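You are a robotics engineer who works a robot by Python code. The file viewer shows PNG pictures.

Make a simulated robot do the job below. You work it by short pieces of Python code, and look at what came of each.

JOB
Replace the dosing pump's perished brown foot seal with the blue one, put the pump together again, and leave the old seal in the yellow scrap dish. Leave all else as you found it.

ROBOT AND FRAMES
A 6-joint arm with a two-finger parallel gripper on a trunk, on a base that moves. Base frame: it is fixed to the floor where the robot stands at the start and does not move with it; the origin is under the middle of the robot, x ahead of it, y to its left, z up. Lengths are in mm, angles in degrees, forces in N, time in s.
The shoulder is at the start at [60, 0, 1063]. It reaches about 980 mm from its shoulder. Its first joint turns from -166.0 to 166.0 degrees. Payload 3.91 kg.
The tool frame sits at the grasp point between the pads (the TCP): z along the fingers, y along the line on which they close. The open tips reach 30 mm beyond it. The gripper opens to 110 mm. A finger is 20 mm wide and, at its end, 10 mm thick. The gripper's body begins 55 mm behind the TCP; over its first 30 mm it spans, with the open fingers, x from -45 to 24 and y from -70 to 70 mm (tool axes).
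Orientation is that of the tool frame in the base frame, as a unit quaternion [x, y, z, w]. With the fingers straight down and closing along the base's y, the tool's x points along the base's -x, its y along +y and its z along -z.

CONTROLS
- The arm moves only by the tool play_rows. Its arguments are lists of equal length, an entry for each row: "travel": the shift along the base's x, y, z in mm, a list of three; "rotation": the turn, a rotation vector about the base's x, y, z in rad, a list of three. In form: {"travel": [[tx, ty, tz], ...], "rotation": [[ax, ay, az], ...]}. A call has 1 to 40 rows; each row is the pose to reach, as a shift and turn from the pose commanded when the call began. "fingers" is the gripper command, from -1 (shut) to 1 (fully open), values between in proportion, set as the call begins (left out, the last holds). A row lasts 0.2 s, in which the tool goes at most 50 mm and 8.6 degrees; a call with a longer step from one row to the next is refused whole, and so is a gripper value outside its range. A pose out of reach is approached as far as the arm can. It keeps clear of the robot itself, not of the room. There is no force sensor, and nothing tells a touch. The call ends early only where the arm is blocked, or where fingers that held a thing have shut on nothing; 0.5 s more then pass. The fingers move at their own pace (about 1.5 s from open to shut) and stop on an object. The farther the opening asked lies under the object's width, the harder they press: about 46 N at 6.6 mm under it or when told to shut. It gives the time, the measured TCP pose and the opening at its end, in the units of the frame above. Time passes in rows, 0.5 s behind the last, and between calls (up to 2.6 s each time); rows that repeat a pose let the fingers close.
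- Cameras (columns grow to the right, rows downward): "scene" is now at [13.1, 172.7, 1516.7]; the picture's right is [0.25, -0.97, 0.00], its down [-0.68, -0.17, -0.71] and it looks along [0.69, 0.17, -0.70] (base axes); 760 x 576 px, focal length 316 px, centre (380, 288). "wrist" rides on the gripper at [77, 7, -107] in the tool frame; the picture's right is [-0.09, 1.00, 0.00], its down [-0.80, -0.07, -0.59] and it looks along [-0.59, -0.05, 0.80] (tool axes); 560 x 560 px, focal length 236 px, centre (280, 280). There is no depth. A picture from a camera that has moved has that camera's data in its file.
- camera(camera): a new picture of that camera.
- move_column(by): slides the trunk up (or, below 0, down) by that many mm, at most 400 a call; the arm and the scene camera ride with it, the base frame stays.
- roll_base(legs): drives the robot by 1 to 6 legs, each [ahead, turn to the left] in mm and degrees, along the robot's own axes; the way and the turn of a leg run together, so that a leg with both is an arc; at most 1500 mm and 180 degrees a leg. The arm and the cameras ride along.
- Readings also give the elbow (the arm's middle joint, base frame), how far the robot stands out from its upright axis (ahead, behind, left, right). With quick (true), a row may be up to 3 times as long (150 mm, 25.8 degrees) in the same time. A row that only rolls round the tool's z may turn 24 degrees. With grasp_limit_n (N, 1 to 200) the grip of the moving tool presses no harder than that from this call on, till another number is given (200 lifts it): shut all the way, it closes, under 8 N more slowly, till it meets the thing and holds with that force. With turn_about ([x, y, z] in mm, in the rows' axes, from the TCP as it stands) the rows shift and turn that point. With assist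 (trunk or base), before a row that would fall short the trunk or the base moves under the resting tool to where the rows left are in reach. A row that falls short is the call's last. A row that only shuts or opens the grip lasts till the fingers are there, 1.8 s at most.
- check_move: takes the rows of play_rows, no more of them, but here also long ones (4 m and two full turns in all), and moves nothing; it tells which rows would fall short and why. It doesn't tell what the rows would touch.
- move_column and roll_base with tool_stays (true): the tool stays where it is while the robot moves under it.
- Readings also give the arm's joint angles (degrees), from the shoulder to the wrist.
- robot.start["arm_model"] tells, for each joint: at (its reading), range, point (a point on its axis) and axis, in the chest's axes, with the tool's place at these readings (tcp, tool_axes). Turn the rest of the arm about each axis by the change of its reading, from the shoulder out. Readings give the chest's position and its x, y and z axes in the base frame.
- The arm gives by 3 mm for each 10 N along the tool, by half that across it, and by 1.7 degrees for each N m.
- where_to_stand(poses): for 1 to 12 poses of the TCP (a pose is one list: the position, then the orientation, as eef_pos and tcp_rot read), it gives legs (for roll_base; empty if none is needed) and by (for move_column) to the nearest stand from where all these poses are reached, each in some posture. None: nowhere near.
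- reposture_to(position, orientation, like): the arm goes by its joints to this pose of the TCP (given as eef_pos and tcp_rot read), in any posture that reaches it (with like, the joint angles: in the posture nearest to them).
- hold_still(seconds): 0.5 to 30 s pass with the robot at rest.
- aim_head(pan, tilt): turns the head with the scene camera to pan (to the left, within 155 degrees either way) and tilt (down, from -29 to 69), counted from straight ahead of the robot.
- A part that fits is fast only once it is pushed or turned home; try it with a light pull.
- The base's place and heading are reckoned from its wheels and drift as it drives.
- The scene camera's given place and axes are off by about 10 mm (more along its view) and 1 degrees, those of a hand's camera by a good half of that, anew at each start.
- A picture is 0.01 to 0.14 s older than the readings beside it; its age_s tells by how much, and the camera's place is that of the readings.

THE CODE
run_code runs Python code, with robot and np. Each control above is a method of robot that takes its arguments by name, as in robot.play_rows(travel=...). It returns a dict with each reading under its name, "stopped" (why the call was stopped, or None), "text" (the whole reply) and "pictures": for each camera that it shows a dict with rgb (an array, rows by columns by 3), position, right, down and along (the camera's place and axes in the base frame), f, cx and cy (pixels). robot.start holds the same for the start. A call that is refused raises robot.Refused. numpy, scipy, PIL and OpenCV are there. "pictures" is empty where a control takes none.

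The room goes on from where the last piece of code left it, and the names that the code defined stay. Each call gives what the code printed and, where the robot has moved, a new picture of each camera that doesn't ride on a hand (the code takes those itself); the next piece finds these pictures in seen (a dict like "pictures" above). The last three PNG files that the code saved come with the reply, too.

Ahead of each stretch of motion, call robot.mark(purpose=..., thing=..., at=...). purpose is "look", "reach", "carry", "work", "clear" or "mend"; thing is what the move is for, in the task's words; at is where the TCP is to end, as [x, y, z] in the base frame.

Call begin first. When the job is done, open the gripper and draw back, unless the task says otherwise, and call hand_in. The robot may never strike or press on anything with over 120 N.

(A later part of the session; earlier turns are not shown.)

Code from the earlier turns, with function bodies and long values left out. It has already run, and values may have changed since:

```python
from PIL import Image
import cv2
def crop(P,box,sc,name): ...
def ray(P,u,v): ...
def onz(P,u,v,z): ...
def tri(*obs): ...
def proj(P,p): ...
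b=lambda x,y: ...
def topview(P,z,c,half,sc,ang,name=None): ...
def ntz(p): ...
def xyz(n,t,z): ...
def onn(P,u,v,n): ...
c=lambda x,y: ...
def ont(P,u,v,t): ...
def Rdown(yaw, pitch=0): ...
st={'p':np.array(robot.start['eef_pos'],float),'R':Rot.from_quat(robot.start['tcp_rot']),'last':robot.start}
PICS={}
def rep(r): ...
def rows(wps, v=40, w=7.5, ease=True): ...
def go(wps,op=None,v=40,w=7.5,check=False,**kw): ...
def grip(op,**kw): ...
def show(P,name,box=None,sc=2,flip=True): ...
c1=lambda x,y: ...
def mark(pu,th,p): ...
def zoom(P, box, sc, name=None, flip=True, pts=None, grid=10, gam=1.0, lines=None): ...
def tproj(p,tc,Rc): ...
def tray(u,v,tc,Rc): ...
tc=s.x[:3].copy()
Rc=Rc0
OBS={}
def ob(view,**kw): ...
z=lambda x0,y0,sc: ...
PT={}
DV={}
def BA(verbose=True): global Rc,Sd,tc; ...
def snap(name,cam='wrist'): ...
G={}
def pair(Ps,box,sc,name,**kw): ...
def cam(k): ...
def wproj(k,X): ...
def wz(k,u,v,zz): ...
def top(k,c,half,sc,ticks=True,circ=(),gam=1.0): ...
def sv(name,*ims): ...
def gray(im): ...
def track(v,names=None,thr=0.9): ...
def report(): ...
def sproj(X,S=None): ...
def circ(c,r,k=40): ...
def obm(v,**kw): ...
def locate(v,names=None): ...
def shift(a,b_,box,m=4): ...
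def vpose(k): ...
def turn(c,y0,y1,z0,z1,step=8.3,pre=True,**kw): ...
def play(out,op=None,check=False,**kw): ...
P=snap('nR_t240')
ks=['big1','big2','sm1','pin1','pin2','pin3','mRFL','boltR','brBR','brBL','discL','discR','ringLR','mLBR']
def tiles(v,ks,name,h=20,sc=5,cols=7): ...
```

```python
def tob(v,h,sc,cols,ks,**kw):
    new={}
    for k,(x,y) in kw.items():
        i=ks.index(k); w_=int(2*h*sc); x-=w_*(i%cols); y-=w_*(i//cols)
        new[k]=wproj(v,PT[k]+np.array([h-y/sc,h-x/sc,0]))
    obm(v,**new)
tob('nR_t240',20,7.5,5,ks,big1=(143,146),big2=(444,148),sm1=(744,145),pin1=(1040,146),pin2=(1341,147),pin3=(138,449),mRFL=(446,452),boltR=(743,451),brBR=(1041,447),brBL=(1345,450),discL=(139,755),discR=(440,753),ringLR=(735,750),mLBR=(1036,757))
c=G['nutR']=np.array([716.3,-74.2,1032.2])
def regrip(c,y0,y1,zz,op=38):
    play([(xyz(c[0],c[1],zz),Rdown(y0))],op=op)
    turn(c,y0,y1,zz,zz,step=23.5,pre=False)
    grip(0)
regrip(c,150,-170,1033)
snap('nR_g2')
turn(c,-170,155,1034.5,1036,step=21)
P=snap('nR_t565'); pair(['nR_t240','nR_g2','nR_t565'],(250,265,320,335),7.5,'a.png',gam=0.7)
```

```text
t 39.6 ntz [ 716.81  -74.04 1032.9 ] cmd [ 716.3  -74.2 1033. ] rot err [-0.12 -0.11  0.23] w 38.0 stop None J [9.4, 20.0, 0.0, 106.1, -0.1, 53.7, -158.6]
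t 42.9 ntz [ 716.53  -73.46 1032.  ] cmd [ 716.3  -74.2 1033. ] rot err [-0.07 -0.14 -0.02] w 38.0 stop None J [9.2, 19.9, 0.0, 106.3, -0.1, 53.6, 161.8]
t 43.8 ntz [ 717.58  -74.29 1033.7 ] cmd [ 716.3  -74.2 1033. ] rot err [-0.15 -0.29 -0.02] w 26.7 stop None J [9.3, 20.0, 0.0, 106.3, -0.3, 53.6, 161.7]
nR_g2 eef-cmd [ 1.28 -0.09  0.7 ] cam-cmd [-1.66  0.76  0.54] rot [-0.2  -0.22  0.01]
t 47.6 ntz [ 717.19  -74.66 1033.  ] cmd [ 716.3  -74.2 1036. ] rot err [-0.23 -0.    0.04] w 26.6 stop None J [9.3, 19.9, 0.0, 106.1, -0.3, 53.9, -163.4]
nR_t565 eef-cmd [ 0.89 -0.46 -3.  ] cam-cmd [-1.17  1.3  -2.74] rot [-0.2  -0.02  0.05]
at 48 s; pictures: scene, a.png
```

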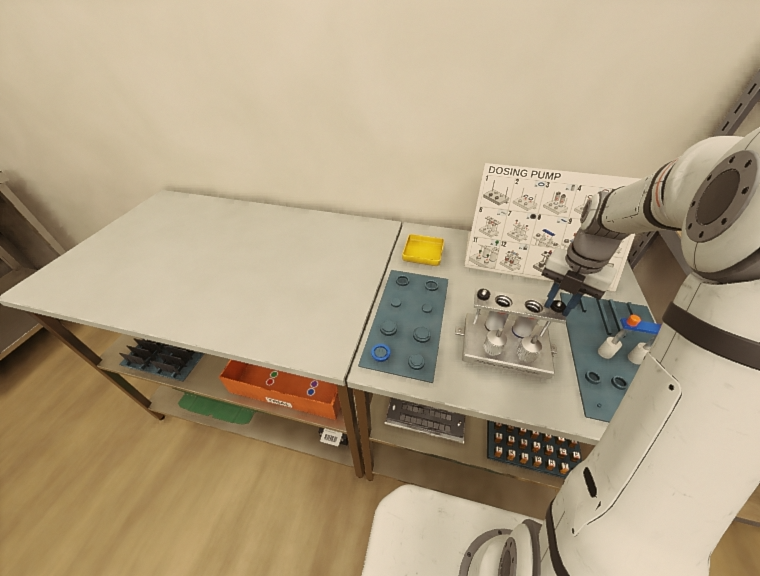

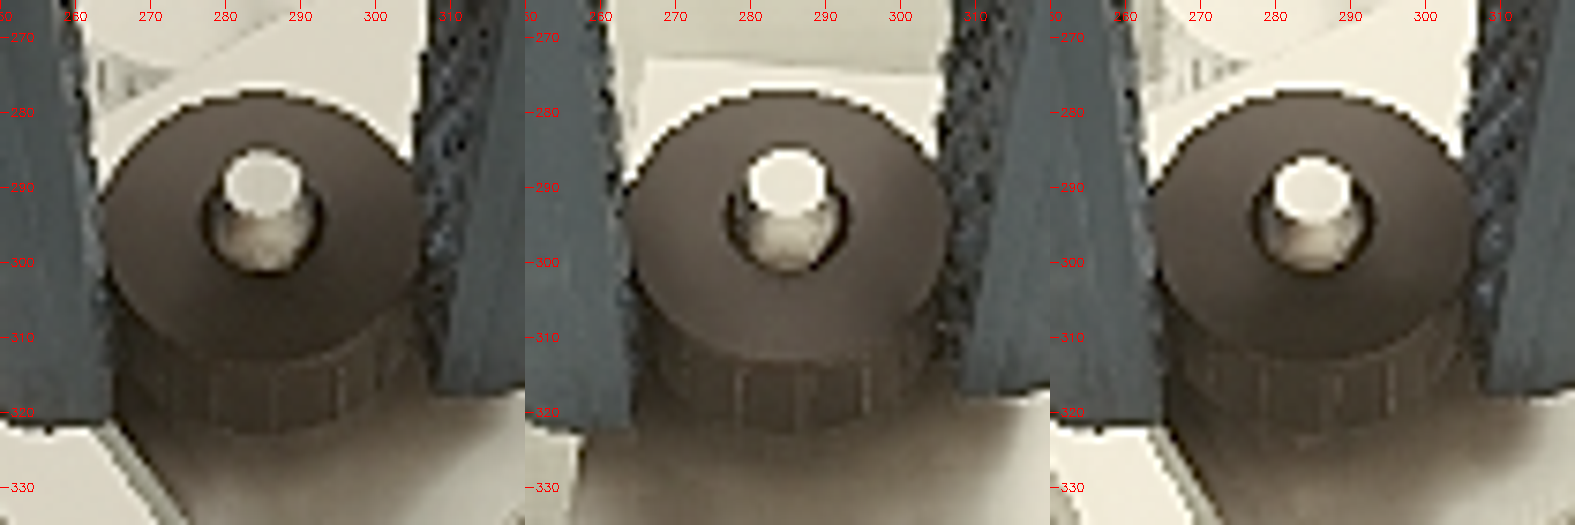

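```python
for k in [k for k in OBS if k[0] in('nR_pull',)]: OBS.pop(k)
DV.pop('nR_pull',None)
BA(False); print(cam('nR_t240')[0],cam('nR_grip')[0],cam('nR_t90')[0],PT['rodR'],PT['rodL'])
p=locate('nR_t565')
regrip(c,155,-170,1033.8)
snap('nR_g3')
turn(c,-170,155,1035.3,1036.8,step=21)
P=snap('nR_t890'); locate('nR_t890'); pair(['nR_t565','nR_g3','nR_t890'],(250,265,320,335),7.5,'a.png',gam=0.7)
```

```text
tc [  79.46    8.79 -109.29] [0.23 0.21 0.36] rot [-0.54  0.25 -0.19] [0.03 0.05 0.06] scene [-2.51  7.53 12.42  0.52  0.37 -0.45] hw 9.714420785344613
capL_open rms 0.15 [-0.32 -0.16  0.18  0.05  0.02  0.06] []
capL_pull rms 0.13 [ 0.22  0.09 -0.34  0.01 -0.03  0.01] []
h1 rms 0.26 [ 0.12  0.1   0.2   0.04 -0.02  0.04] []
h2 rms 0.16 [-0.08 -0.27  0.06 -0.03  0.02  0.03] []
nR_grip rms 0.16 [-0.09  0.25  0.13 -0.02  0.01 -0.06] []
nR_open rms 0.16 [ 0.23  0.54 -0.07  0.01 -0.   -0.08] []
nR_pre rms 0.27 [ 0.2   0.4  -0.23  0.01 -0.01 -0.06] []
nR_t240 rms 0.18 [-0.3  -0.55 -0.01 -0.02  0.   -0.04] []
nR_t90 rms 0.24 [ 0.24  0.04  0.36 -0.03 -0.02  0.01] []
sheet rms 0.17 [-0.28  0.04 -0.01  0.03  0.03 -0.04] []
y_grip rms 0.18 [-0.01  0.1  -0.11  0.05 -0.01  0.06] []
y_mat rms 0.19 [-0.19  0.05  0.02  0.01  0.02  0.02] []
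y_pre rms 0.15 [-0.18 -0.09 -0.13 -0.    0.08  0.04] []
y_set rms 0.06 [ 0.04 -0.07  0.03 -0.   -0.    0.  ] []
y_up100 rms 0.20 [ 0.2  -0.12 -0.2  -0.02 -0.06 -0.03] []
y_up40 rms 0.17 [ 0.16 -0.34  0.11 -0.09 -0.03  0.03] []
S1 rms 0.25  []
fing rms 0.79  []
[ 716.13  -73.99 1032.96] [ 716.03  -74.16 1032.13] [ 716.01  -74.27 1032.26] [ 716.37  -74.23 1022.47] [ 716.13   81.48 1022.43]
nR_t565 8 pts true [ 716.09  -74.15 1033.75] true-cmd [-0.21  0.05 -2.25] rot [-0.26 -0.01  0.02]
t 48.3 ntz [ 717.63  -74.65 1033.  ] cmd [ 716.3  -74.2 1033.8] rot err [-0.23 -0.    0.04] w 37.6 stop None J [9.3, 20.0, 0.0, 106.1, -0.3, 53.9, -163.4]
t 51.5 ntz [ 716.95  -74.21 1032.5 ] cmd [ 716.3  -74.2 1033.8] rot err [ 0.    0.   -0.02] w 37.6 stop None J [9.4, 20.0, 0.0, 106.2, 0.1, 53.8, 161.4]
t 52.6 ntz [ 717.23  -74.57 1033.2 ] cmd [ 716.3  -74.2 1033.8] rot err [ 0.    0.   -0.02] w 25.7 stop None J [9.4, 20.0, 0.0, 106.1, 0.0, 54.0, 161.4]
nR_g3 eef-cmd [ 0.93 -0.37 -0.6 ] cam-cmd [-1.94  0.59 -0.25] rot [ 0.02 -0.12 -0.02]
t 56.4 ntz [ 716.61  -74.94 1035.7 ] cmd [ 716.3  -74.2 1036.8] rot err [-0.11 -0.11  0.16] w 25.4 stop None J [9.4, 19.7, 0.0, 106.1, -0.1, 54.1, -163.5]
nR_t890 eef-cmd [ 0.31 -0.74 -1.1 ] cam-cmd [-0.61  1.15 -2.12] rot [-0.19 -0.01  0.06]
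nR_t890 8 pts true [ 715.87  -73.88 1035.29] true-cmd [-0.43  0.32 -1.51] rot [-0.2   0.    0.04]
at 56 s; pictures: scene, a.png
```

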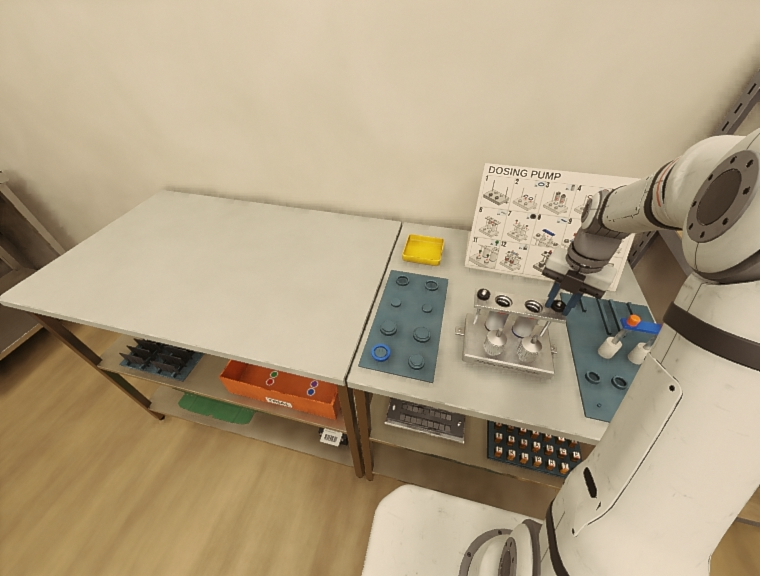

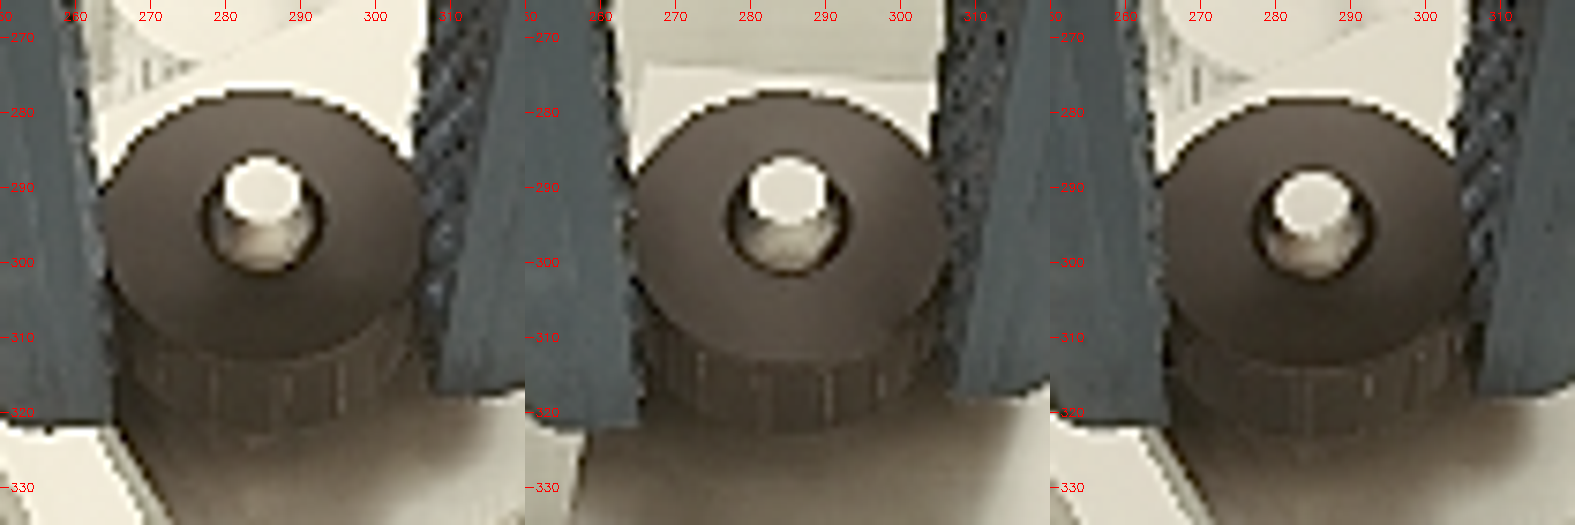

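```python
c=G['nutR']=np.array([716.2,-74.2,1032.2])
regrip(c,155,-170,1034.6)
snap('nR_g4')
turn(c,-170,155,1035.8,1038.2,step=21)
P=snap('nR_t1215'); locate('nR_t1215'); pair(['nR_t890','nR_g4','nR_t1215'],(250,265,320,335),7.5,'a.png',gam=0.7)
```

```text
t 57.1 ntz [ 718.58  -73.1  1035.5 ] cmd [ 716.2  -74.2 1034.6] rot err [-0.11 -0.11  0.16] w 38.2 stop None J [9.3, 19.9, 0.0, 105.9, -0.2, 54.1, -163.4]
t 60.4 ntz [ 716.65  -74.62 1032.2 ] cmd [ 716.2  -74.2 1034.6] rot err [ 0.14 -0.07 -0.02] w 38.2 stop None J [9.4, 19.9, 0.0, 106.1, 0.1, 53.9, 161.3]
t 61.3 ntz [ 716.88  -74.84 1032.  ] cmd [ 716.2  -74.2 1034.6] rot err [ 0.14 -0.07 -0.02] w 26.2 stop None J [9.5, 19.9, 0.0, 106.2, 0.1, 53.8, 161.3]
nR_g4 eef-cmd [ 0.68 -0.64 -2.6 ] cam-cmd [-1.28  0.79 -1.23] rot [ 0.03 -0.18  0.02]
t 65.1 ntz [ 716.53  -73.24 1034.4 ] cmd [ 716.2  -74.2 1038.2] rot err [ 0.   -0.11  0.04] w 24.8 stop None J [9.3, 19.7, 0.0, 106.2, -0.2, 53.9, -163.5]
nR_t1215 eef-cmd [ 0.33  0.96 -3.8 ] cam-cmd [-1.46  1.54 -4.12] rot [-0.24 -0.15  0.11]
nR_t1215 8 pts true [ 715.98  -73.9  1035.03] true-cmd [-0.22  0.3  -3.17] rot [-0.26 -0.15  0.07]
at 65 s; pictures: scene, a.png
```

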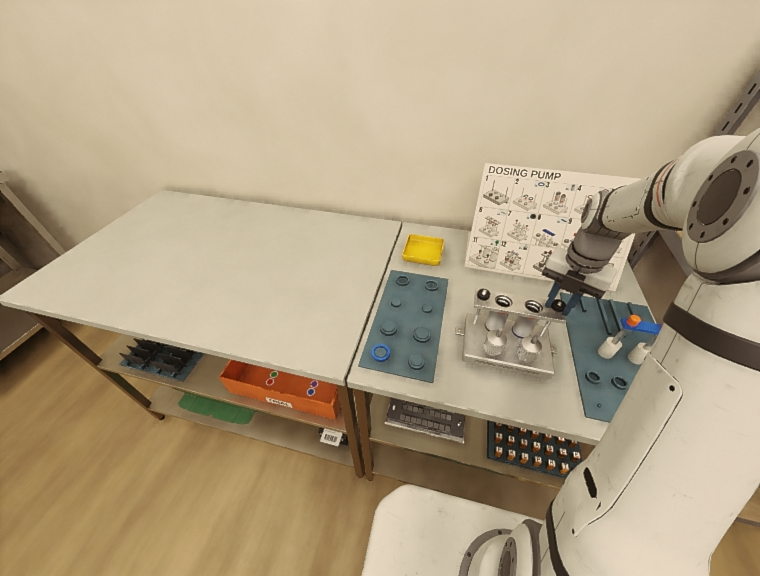

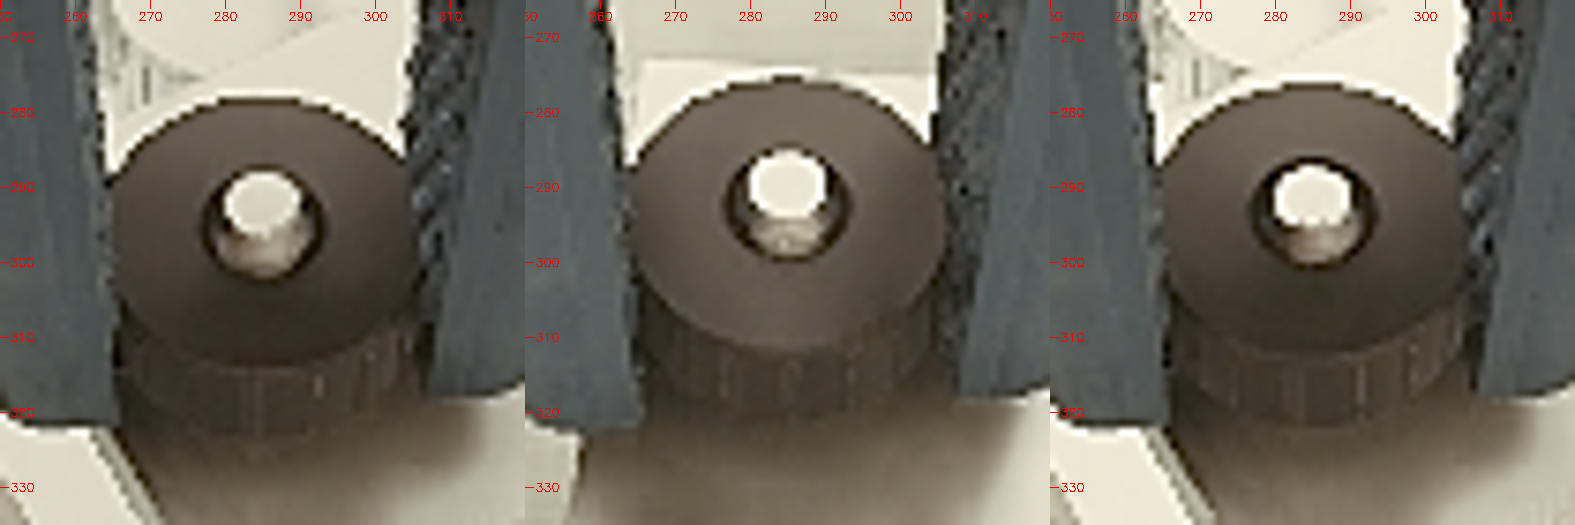

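```python
print(st['last']['text'])
for v in ['nR_g2','nR_g3','nR_g4']: locate(v)
pair(['nR_t240','nR_t1215'],(215,255,375,385),4.8,'a.png',gam=0.7)
Sx=snap('S_n1215','scene'); pair([PICS['S_y100'],Sx],(535,285,585,330),14,'b.png',flip=False)
```

```text
t: 65.1
eef_pos: [679.1, 240.0, 1034.4]
tcp_rot: [1.0, 0.003, 0.001, 0.0]
width: 24.8
joint angles: [9.3, 19.7, 0.0, 106.2, -0.2, 53.9, -163.5]
elbow: [370.3, 146.7, 1424.1]
joints allow a turn about the tool's z of: [330.0, -10.0]
trunk travel left (down, up): [-488.0, 122.0]
robot x, y, heading: [152.1, 69.2, 26.1]
stands out: [640.0, 260.0, 263.0, 263.0]
chest position: [153.3, 69.9, 1062.1]
chest axes: [[0.8978, 0.4404, -0.0006], [-0.4404, 0.8978, 0.0001], [0.0006, 0.0002, 1.0]]
head pan, tilt: [14.2, 44.7]
nR_g2 3 pts true [ 715.97  -74.28 1033.48] true-cmd [-0.33 -0.08  0.48] rot [-0.21 -0.22  0.03]
nR_g3 3 pts true [ 715.67  -74.46 1034.07] true-cmd [-0.63 -0.26  0.27] rot [-0.   -0.1  -0.01]
nR_g4 3 pts true [ 715.76  -74.53 1033.23] true-cmd [-0.44 -0.33 -1.37] rot [ 0.01 -0.17  0.04]
at 65 s; pictures: a.png, b.png
```

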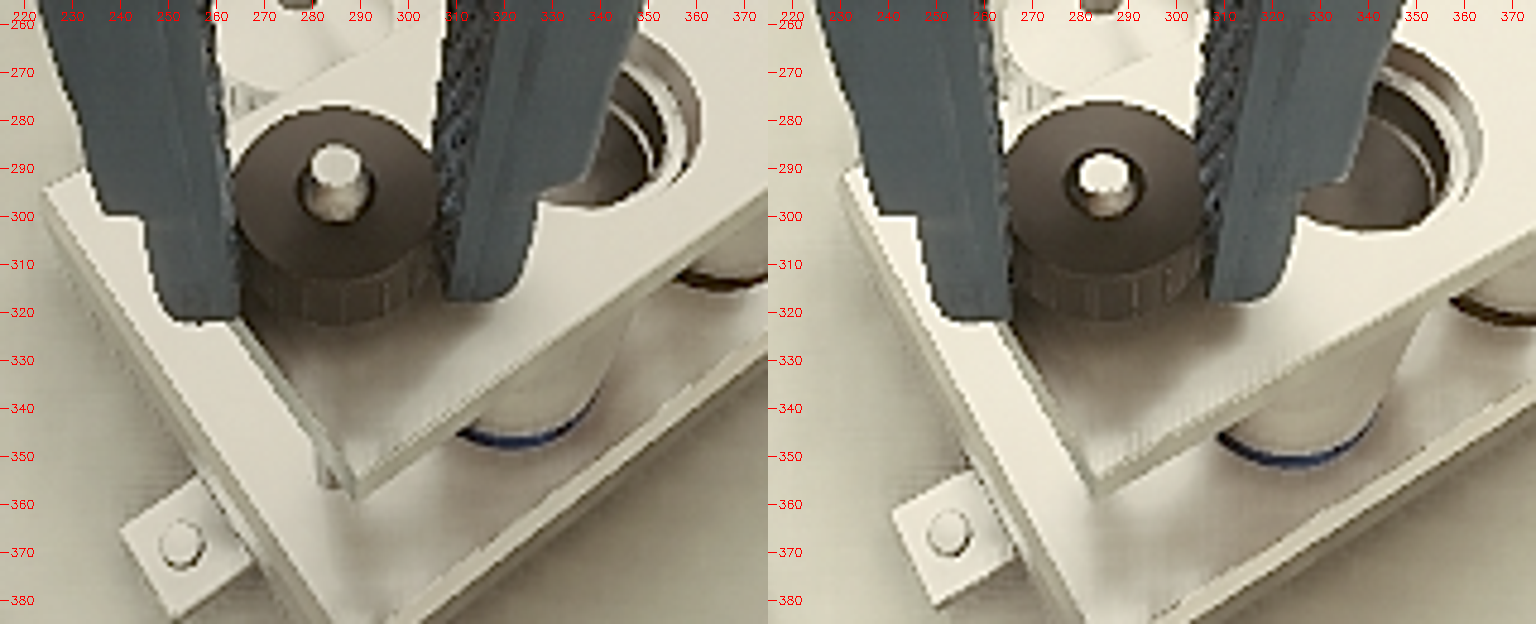

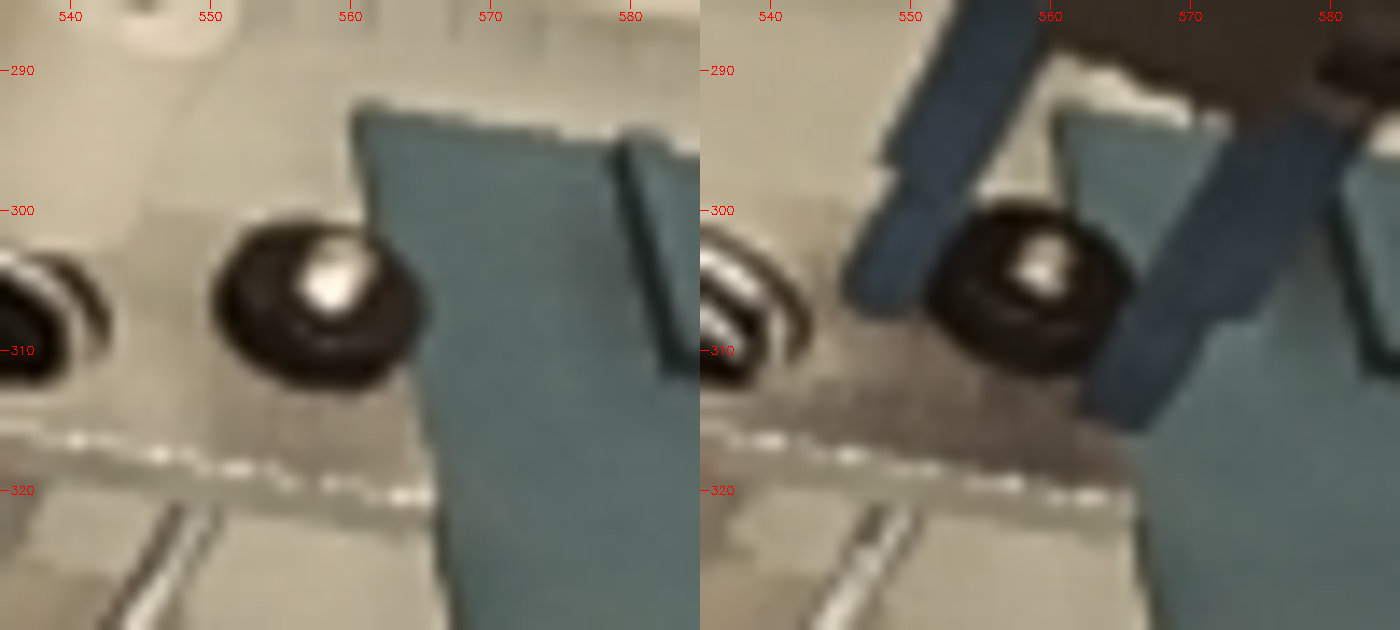

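```python
import io,contextlib
def quiet(f,*a,**k):
    with contextlib.redirect_stdout(io.StringIO()): return f(*a,**k)
tot=1215; zc=1037.0
for i in range(3):
    quiet(regrip,c,155,-170,zc)
    quiet(snap,f'nR_g{tot}'); pg=quiet(locate,f'nR_g{tot}'); w0=st['last']['width']; g=f'nR_g{tot}'
    quiet(turn,c,-170,155,zc+1.2,zc+3.6,step=21); tot+=325
    quiet(snap,f'nR_t{tot}'); pe=quiet(locate,f'nR_t{tot}')
    print(tot,'cmd',zc,'grip',pg,'end',pe,'rise',pe[2]-pg[2],w0,st['last']['width'],shift(g,f'nR_t{tot}',(272,272,298,283)))
    if pe[2]-pg[2]>2.6: break
    zc+=1.13
pair(['nR_t1215',g,f'nR_t{tot}'],(250,265,320,335),7.5,'a.png',gam=0.7)
```

```text
1540 cmd 1037.0 grip [ 716.02  -74.07 1037.5 ] end [ 715.92  -73.75 1040.54] rise 3.032213645727552 26.1 26.1 (0.125, -0.125, 0.92)
at 74 s; pictures: scene, a.png
```

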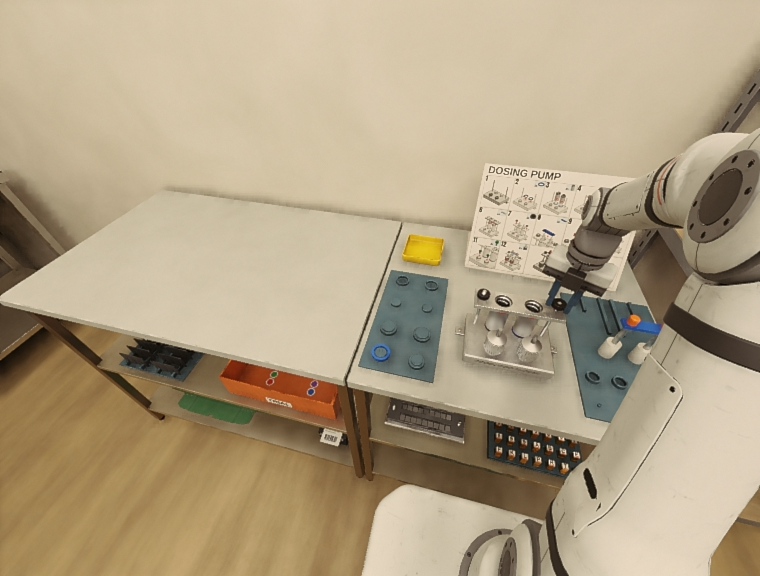

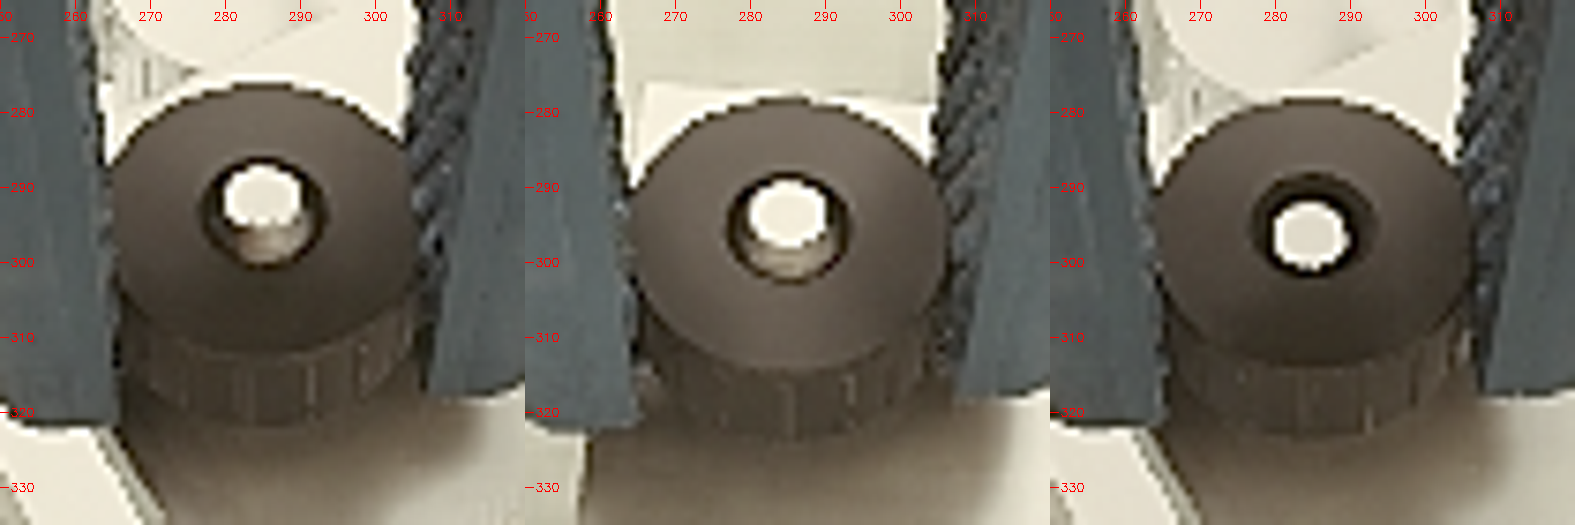

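```python
print(PT['pin1'],PT['pin2'],PT['mRFL'],PT['brFR'])
p2=PT['pin2'].copy()
mark('carry','right black nut',xyz(p2[0],p2[1],914.5))
go([(xyz(c[0],c[1],1064),Rdown(155)),(xyz(670,-150,1064),Rdown(100)),(xyz(590,-222,1010),Rdown(25)),(xyz(p2[0],p2[1],955),Rdown(0)),(xyz(p2[0],p2[1],934),Rdown(0))],v=[8,35,35,30,16],w=8.4)
P=snap('nR_pin'); show(P,'a.png')
```

```text
[ 574.32 -182.01  889.57] [ 574.32 -234.86  889.55] [ 544.91 -152.72  882.99] [ 688.41  -91.23 1000.8 ]
t 79.6 ntz [ 574.55 -235.53  933.7 ] cmd [ 574.32 -234.86  934.  ] rot err [ 0.17  0.27 -0.01] w 26.1 stop None J [35.1, 21.0, 0.0, 124.6, 0.2, 34.6, -34.4]
nR_pin eef-cmd [ 0.24 -0.67 -0.3 ] cam-cmd [-0.2  -0.7  -0.63] rot [0.15 0.17 0.06]
at 80 s; pictures: scene, a.png
```

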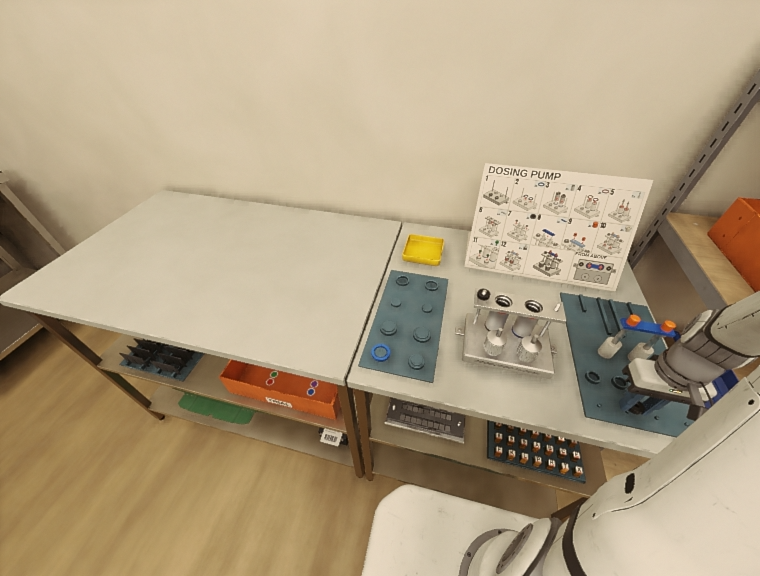

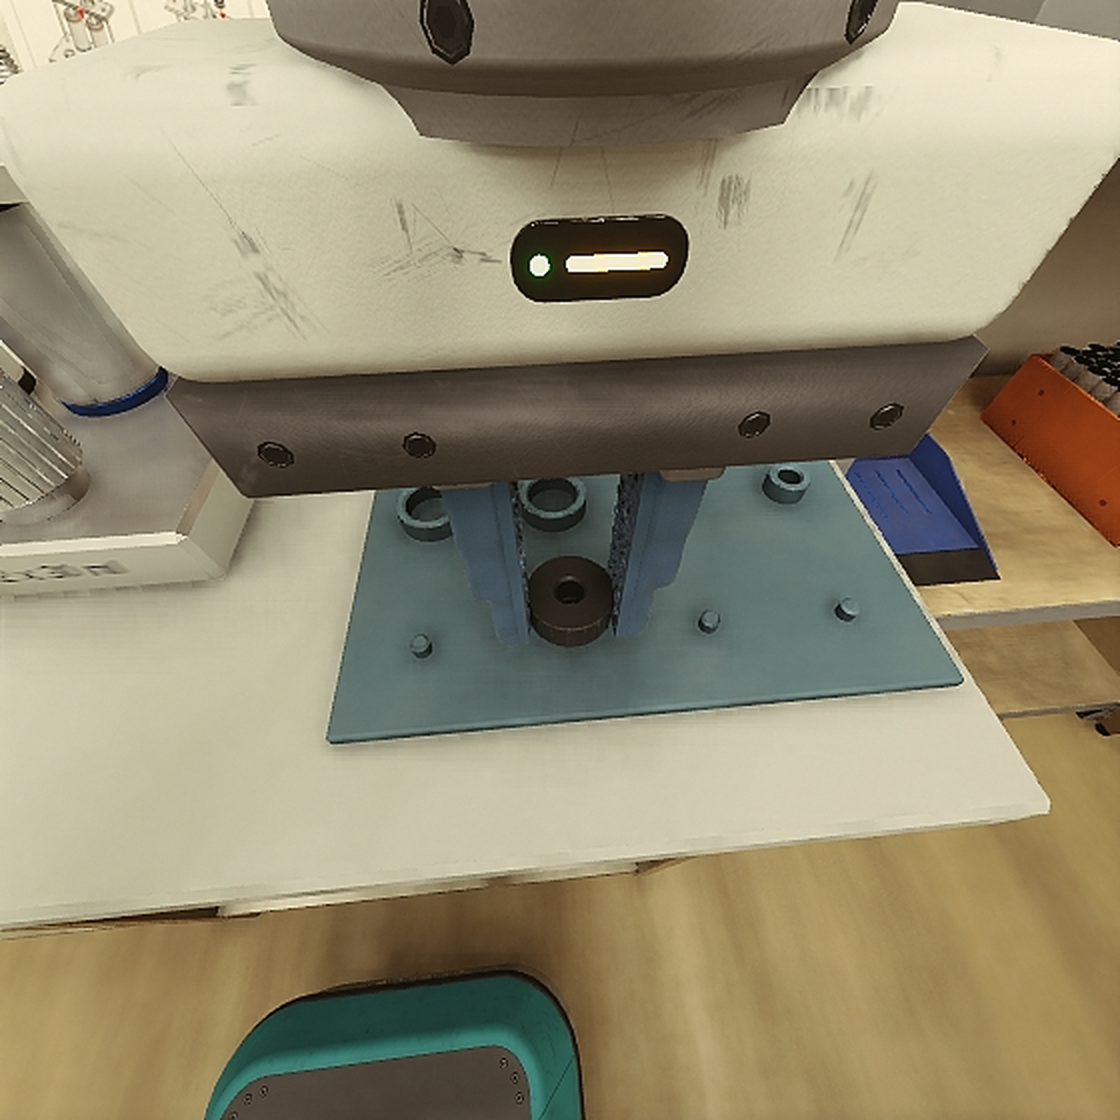

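```python
ks=['pin1','pin3','pin4','mRFL','big2','sm2']
tiles('nR_pin',ks,'a.png',h=20,sc=10,cols=3)
def intool(v,c_,r_s,box,sc,name=None,**kw):
    X=np.vstack([circ([c_[0],c_[1],zz],r) for r,zz in r_s]); return zoom(PICS[v],box,sc,name,pts=tproj(X,tc,Rc),**kw)
sv('b.png',intool('nR_pin',(0,0),[(14,32.2),(14,18.2),(5,18.2)],(250,265,320,335),10,gam=0.6),intool('nR_t240',(0,0),[(14,31.3),(14,17.3),(5,17.3)],(250,265,320,335),10,gam=0.6))
```

```text
at 80 s; pictures: a.png, b.png
```

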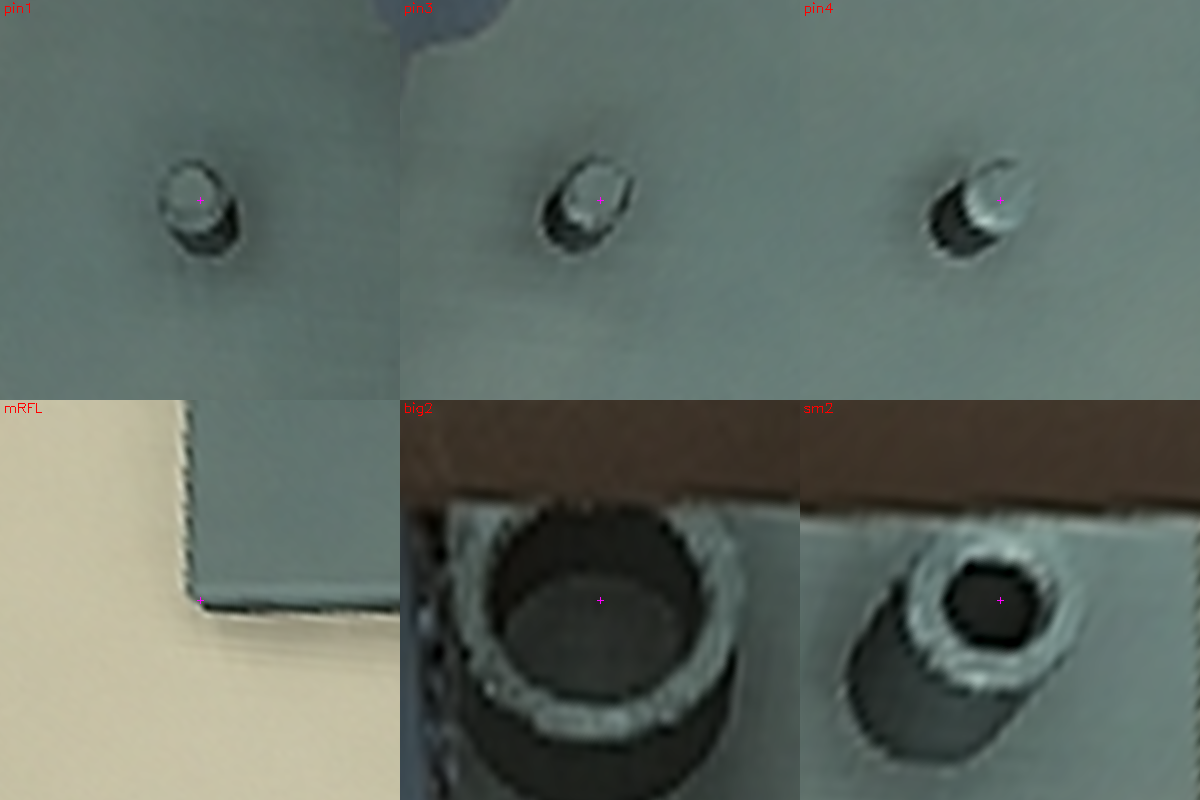

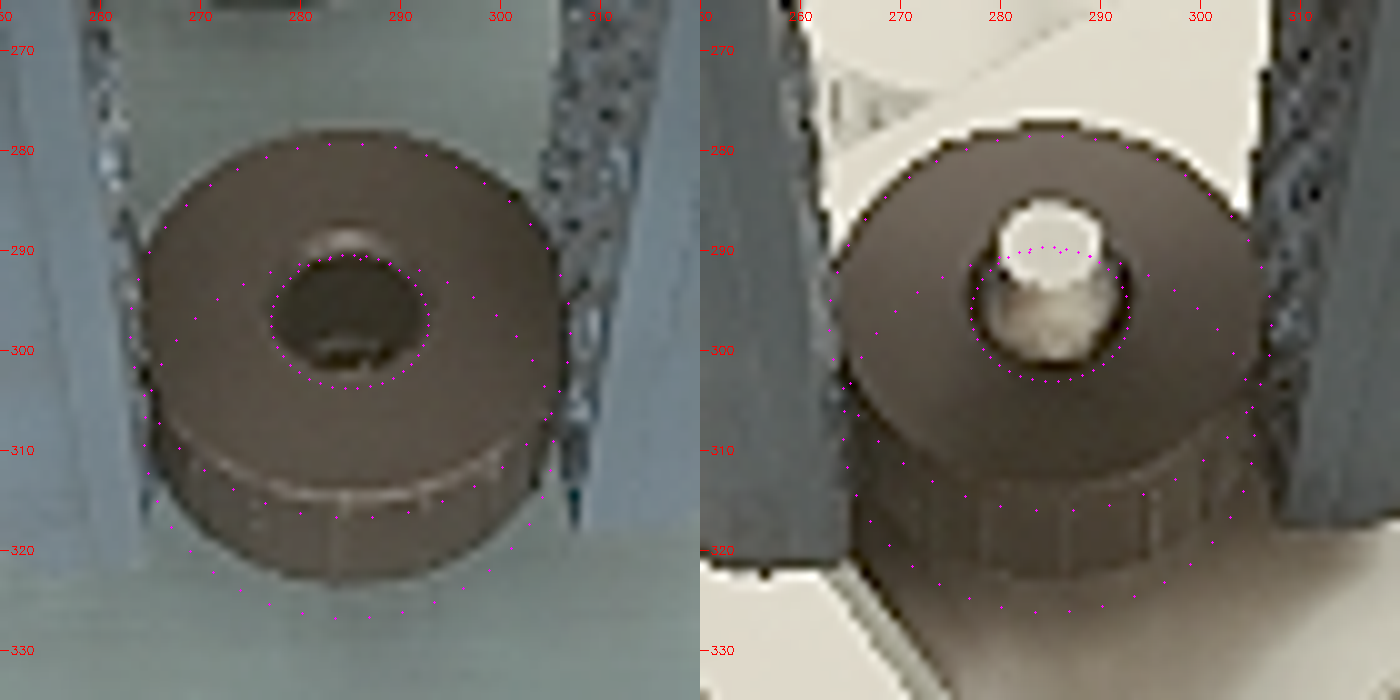

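```python
tob('nR_pin',20,10,3,ks,pin1=(191,192),pin3=(598,190),pin4=(999,193),mRFL=(195,603),big2=(595,596),sm2=(995,603))
locate('nR_pin')
G['pin2']=np.array([574.9,-234.0,914.8])
go([(xyz(574.9,-234.0,926),Rdown(0)),(xyz(*G['pin2']),Rdown(0))],v=[5,3])
P=snap('nR_set'); locate('nR_set'); print(shift('nR_pin','nR_set',(270,272,300,328))); pair(['nR_pin','nR_set'],(235,260,335,360),7,'a.png',gam=0.7)
```

```text
nR_pin 6 pts true [ 574.09 -235.74  933.29] true-cmd [-0.23 -0.88 -0.71] rot [0.15 0.15 0.02]
t 81.1 ntz [ 575.52 -234.88  917.5 ] cmd [ 574.9 -234.   914.8] rot err [-0.11 -0.03 -0.01] w 26.1 stop None J [34.7, 23.1, 0.0, 125.1, 0.0, 31.8, -33.9]
nR_set eef-cmd [ 0.62 -0.88  2.7 ] cam-cmd [0.83 0.38 1.9 ] rot [ 0.   -0.06  0.  ]
nR_set too few ['mRFL', 'pin1']
(0.0, 0.0, 0.96)
at 81 s; pictures: scene, a.png
```

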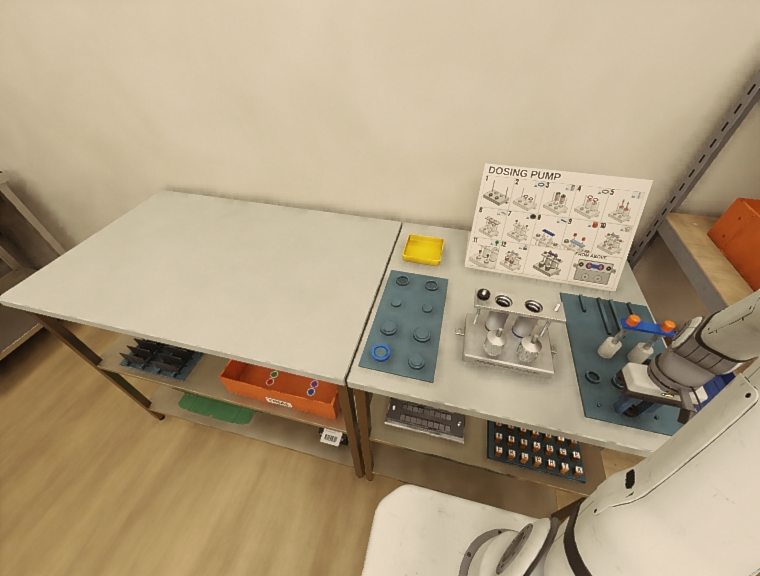

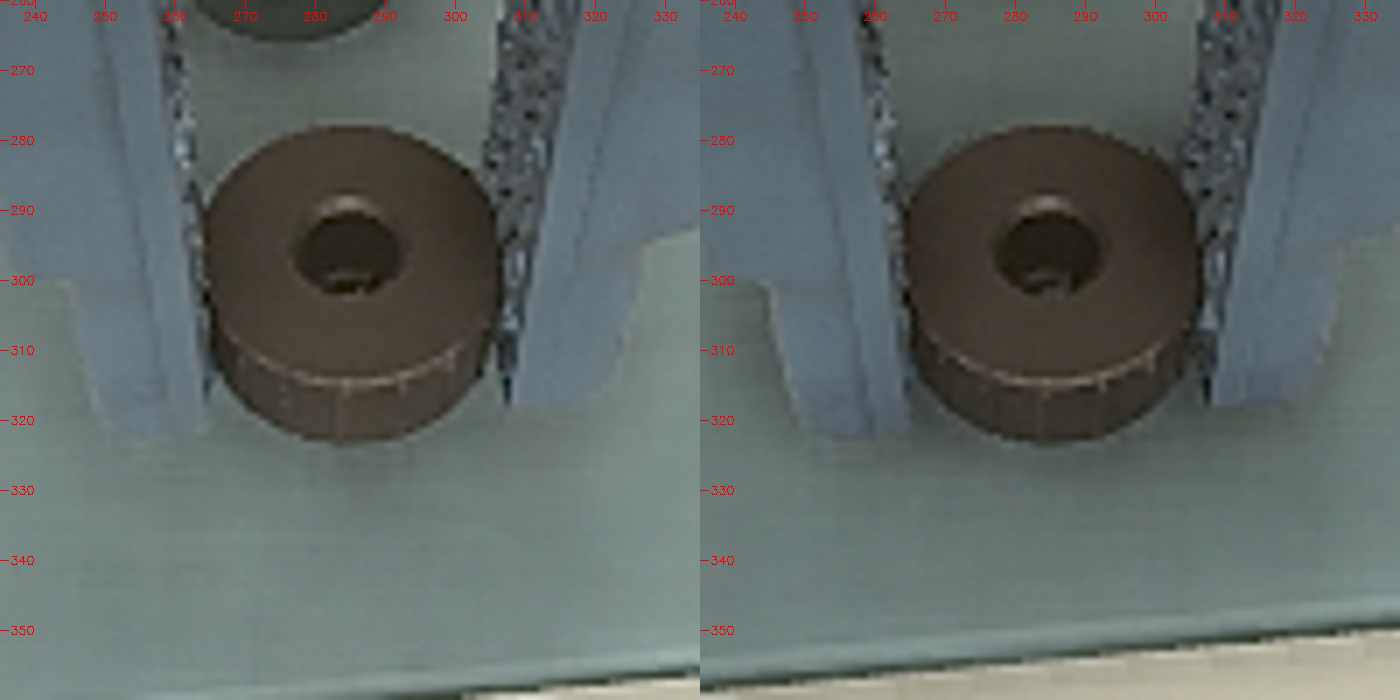

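```python
sv('a.png',zoom(PICS['W0'],(0,160,50,215),12,gam=0.6),zoom(PICS['y_mat'],(0,290,50,345),12,gam=0.6))
rl=PT['rodL']
X=np.vstack([circ([rl[0],rl[1],zz],r) for r,zz in [(13.4,1016.3),(13.4,1000.8)]])
sv('b.png',*[zoom(PICS[v],tuple(int(x) for x in np.r_[wproj(v,rl)-[25,22],wproj(v,rl)+[35,38]]),9,pts=wproj(v,X),gam=0.6) for v in ['y_grip','nR_t90','h1']])
tiles('nR_set',['pin1','pin3','pin4','mRFL'],'c.png',h=15,sc=12,cols=4)
```

```text
at 81 s; pictures: a.png, b.png, c.png
```

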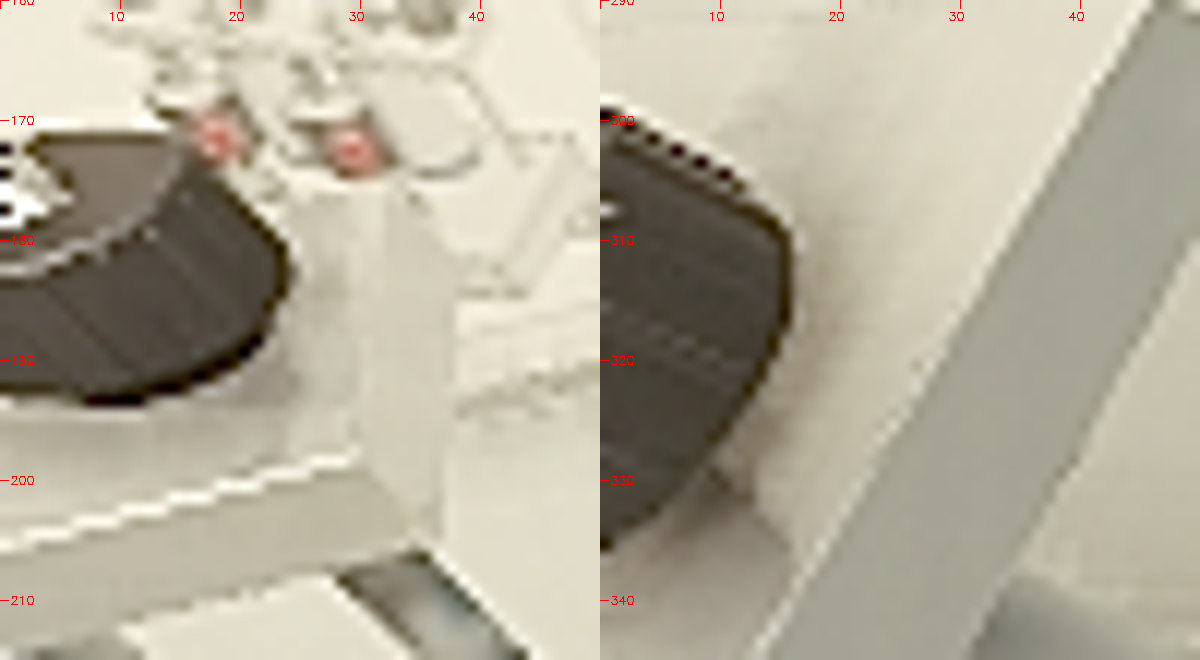

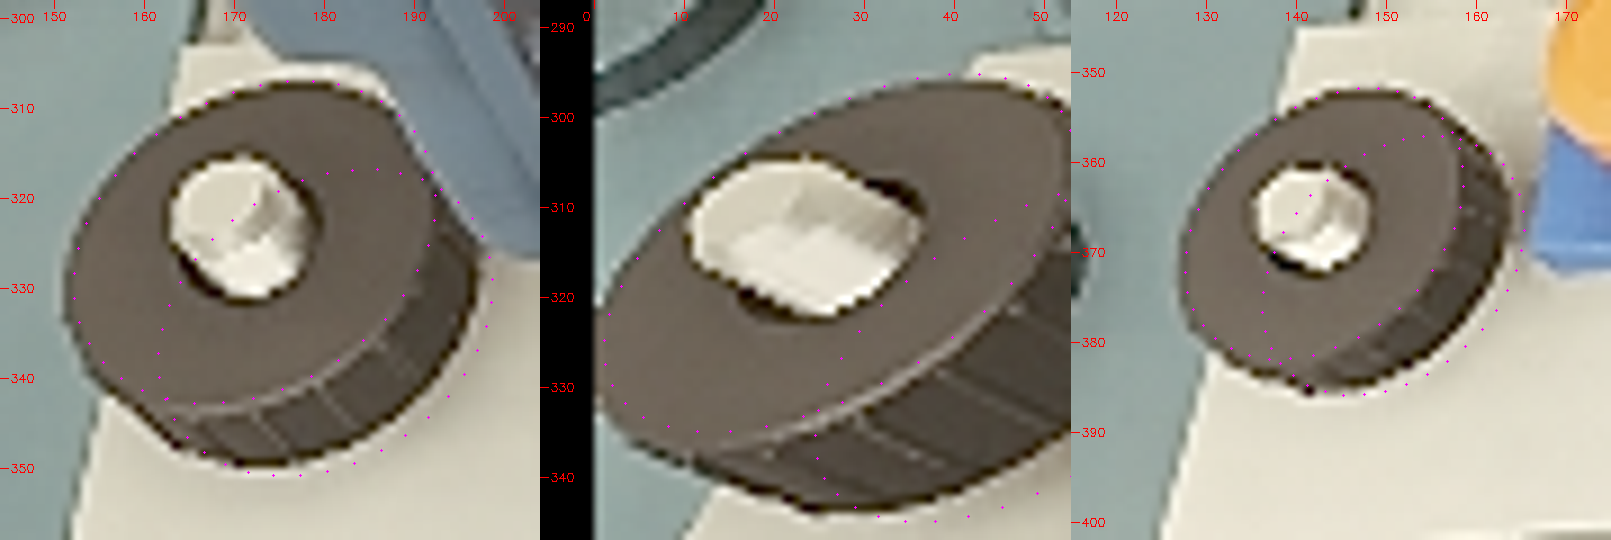

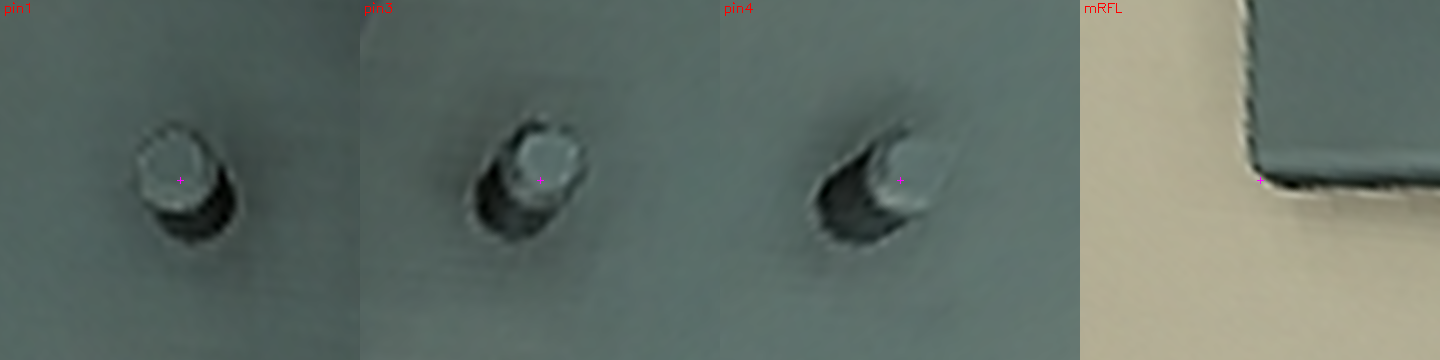

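```python
G['pin2']=np.array([575.2,-234.2,916.8])
mark('clear','right black nut',xyz(575,-234,960))
play([(xyz(574.9,-234.0,916.6),Rdown(0))],op=42); snap('nR_rel')
cL=G['nutL']=np.array([716.0,81.5,1032.4])
mark('reach','left black nut',xyz(*cL))
go([(xyz(575,-234,960),Rdown(-5)),(xyz(585,-190,1045),Rdown(-40)),(xyz(690,40,1075),Rdown(-138)),(xyz(cL[0],cL[1],1060),Rdown(-160))],v=[25,35,35,20],w=8.4)
P=snap('nL_pre'); show(P,'a.png'); ks=['rodL','brBL','brFL','vL','boltL','discR','tsR','ringLR']; tiles('nL_pre',ks,'b.png',h=24,sc=7.5,cols=4)
```

```text
t 81.8 ntz [ 575.36 -233.59  917.3 ] cmd [ 574.9 -234.   916.6] rot err [-0.11 -0.03 -0.01] w 42.0 stop None J [34.7, 23.0, 0.0, 125.3, 0.0, 31.7, -33.9]
nR_rel eef-cmd [0.46 0.41 0.7 ] cam-cmd [ 0.42  1.37 -0.16] rot [0.12 0.04 0.09]
t 86.9 ntz [ 716.01   81.97 1059.8 ] cmd [ 716.    81.5 1060. ] rot err [ 0.04 -0.11 -0.12] w 42.3 stop None J [-8.7, 18.2, 0.0, 104.1, 0.0, 57.6, 169.7]
nL_pre eef-cmd [ 0.01  0.47 -0.2 ] cam-cmd [-1.2  -0.01  0.5 ] rot [-0.02 -0.17 -0.1 ]
at 87 s; pictures: scene, a.png, b.png
```

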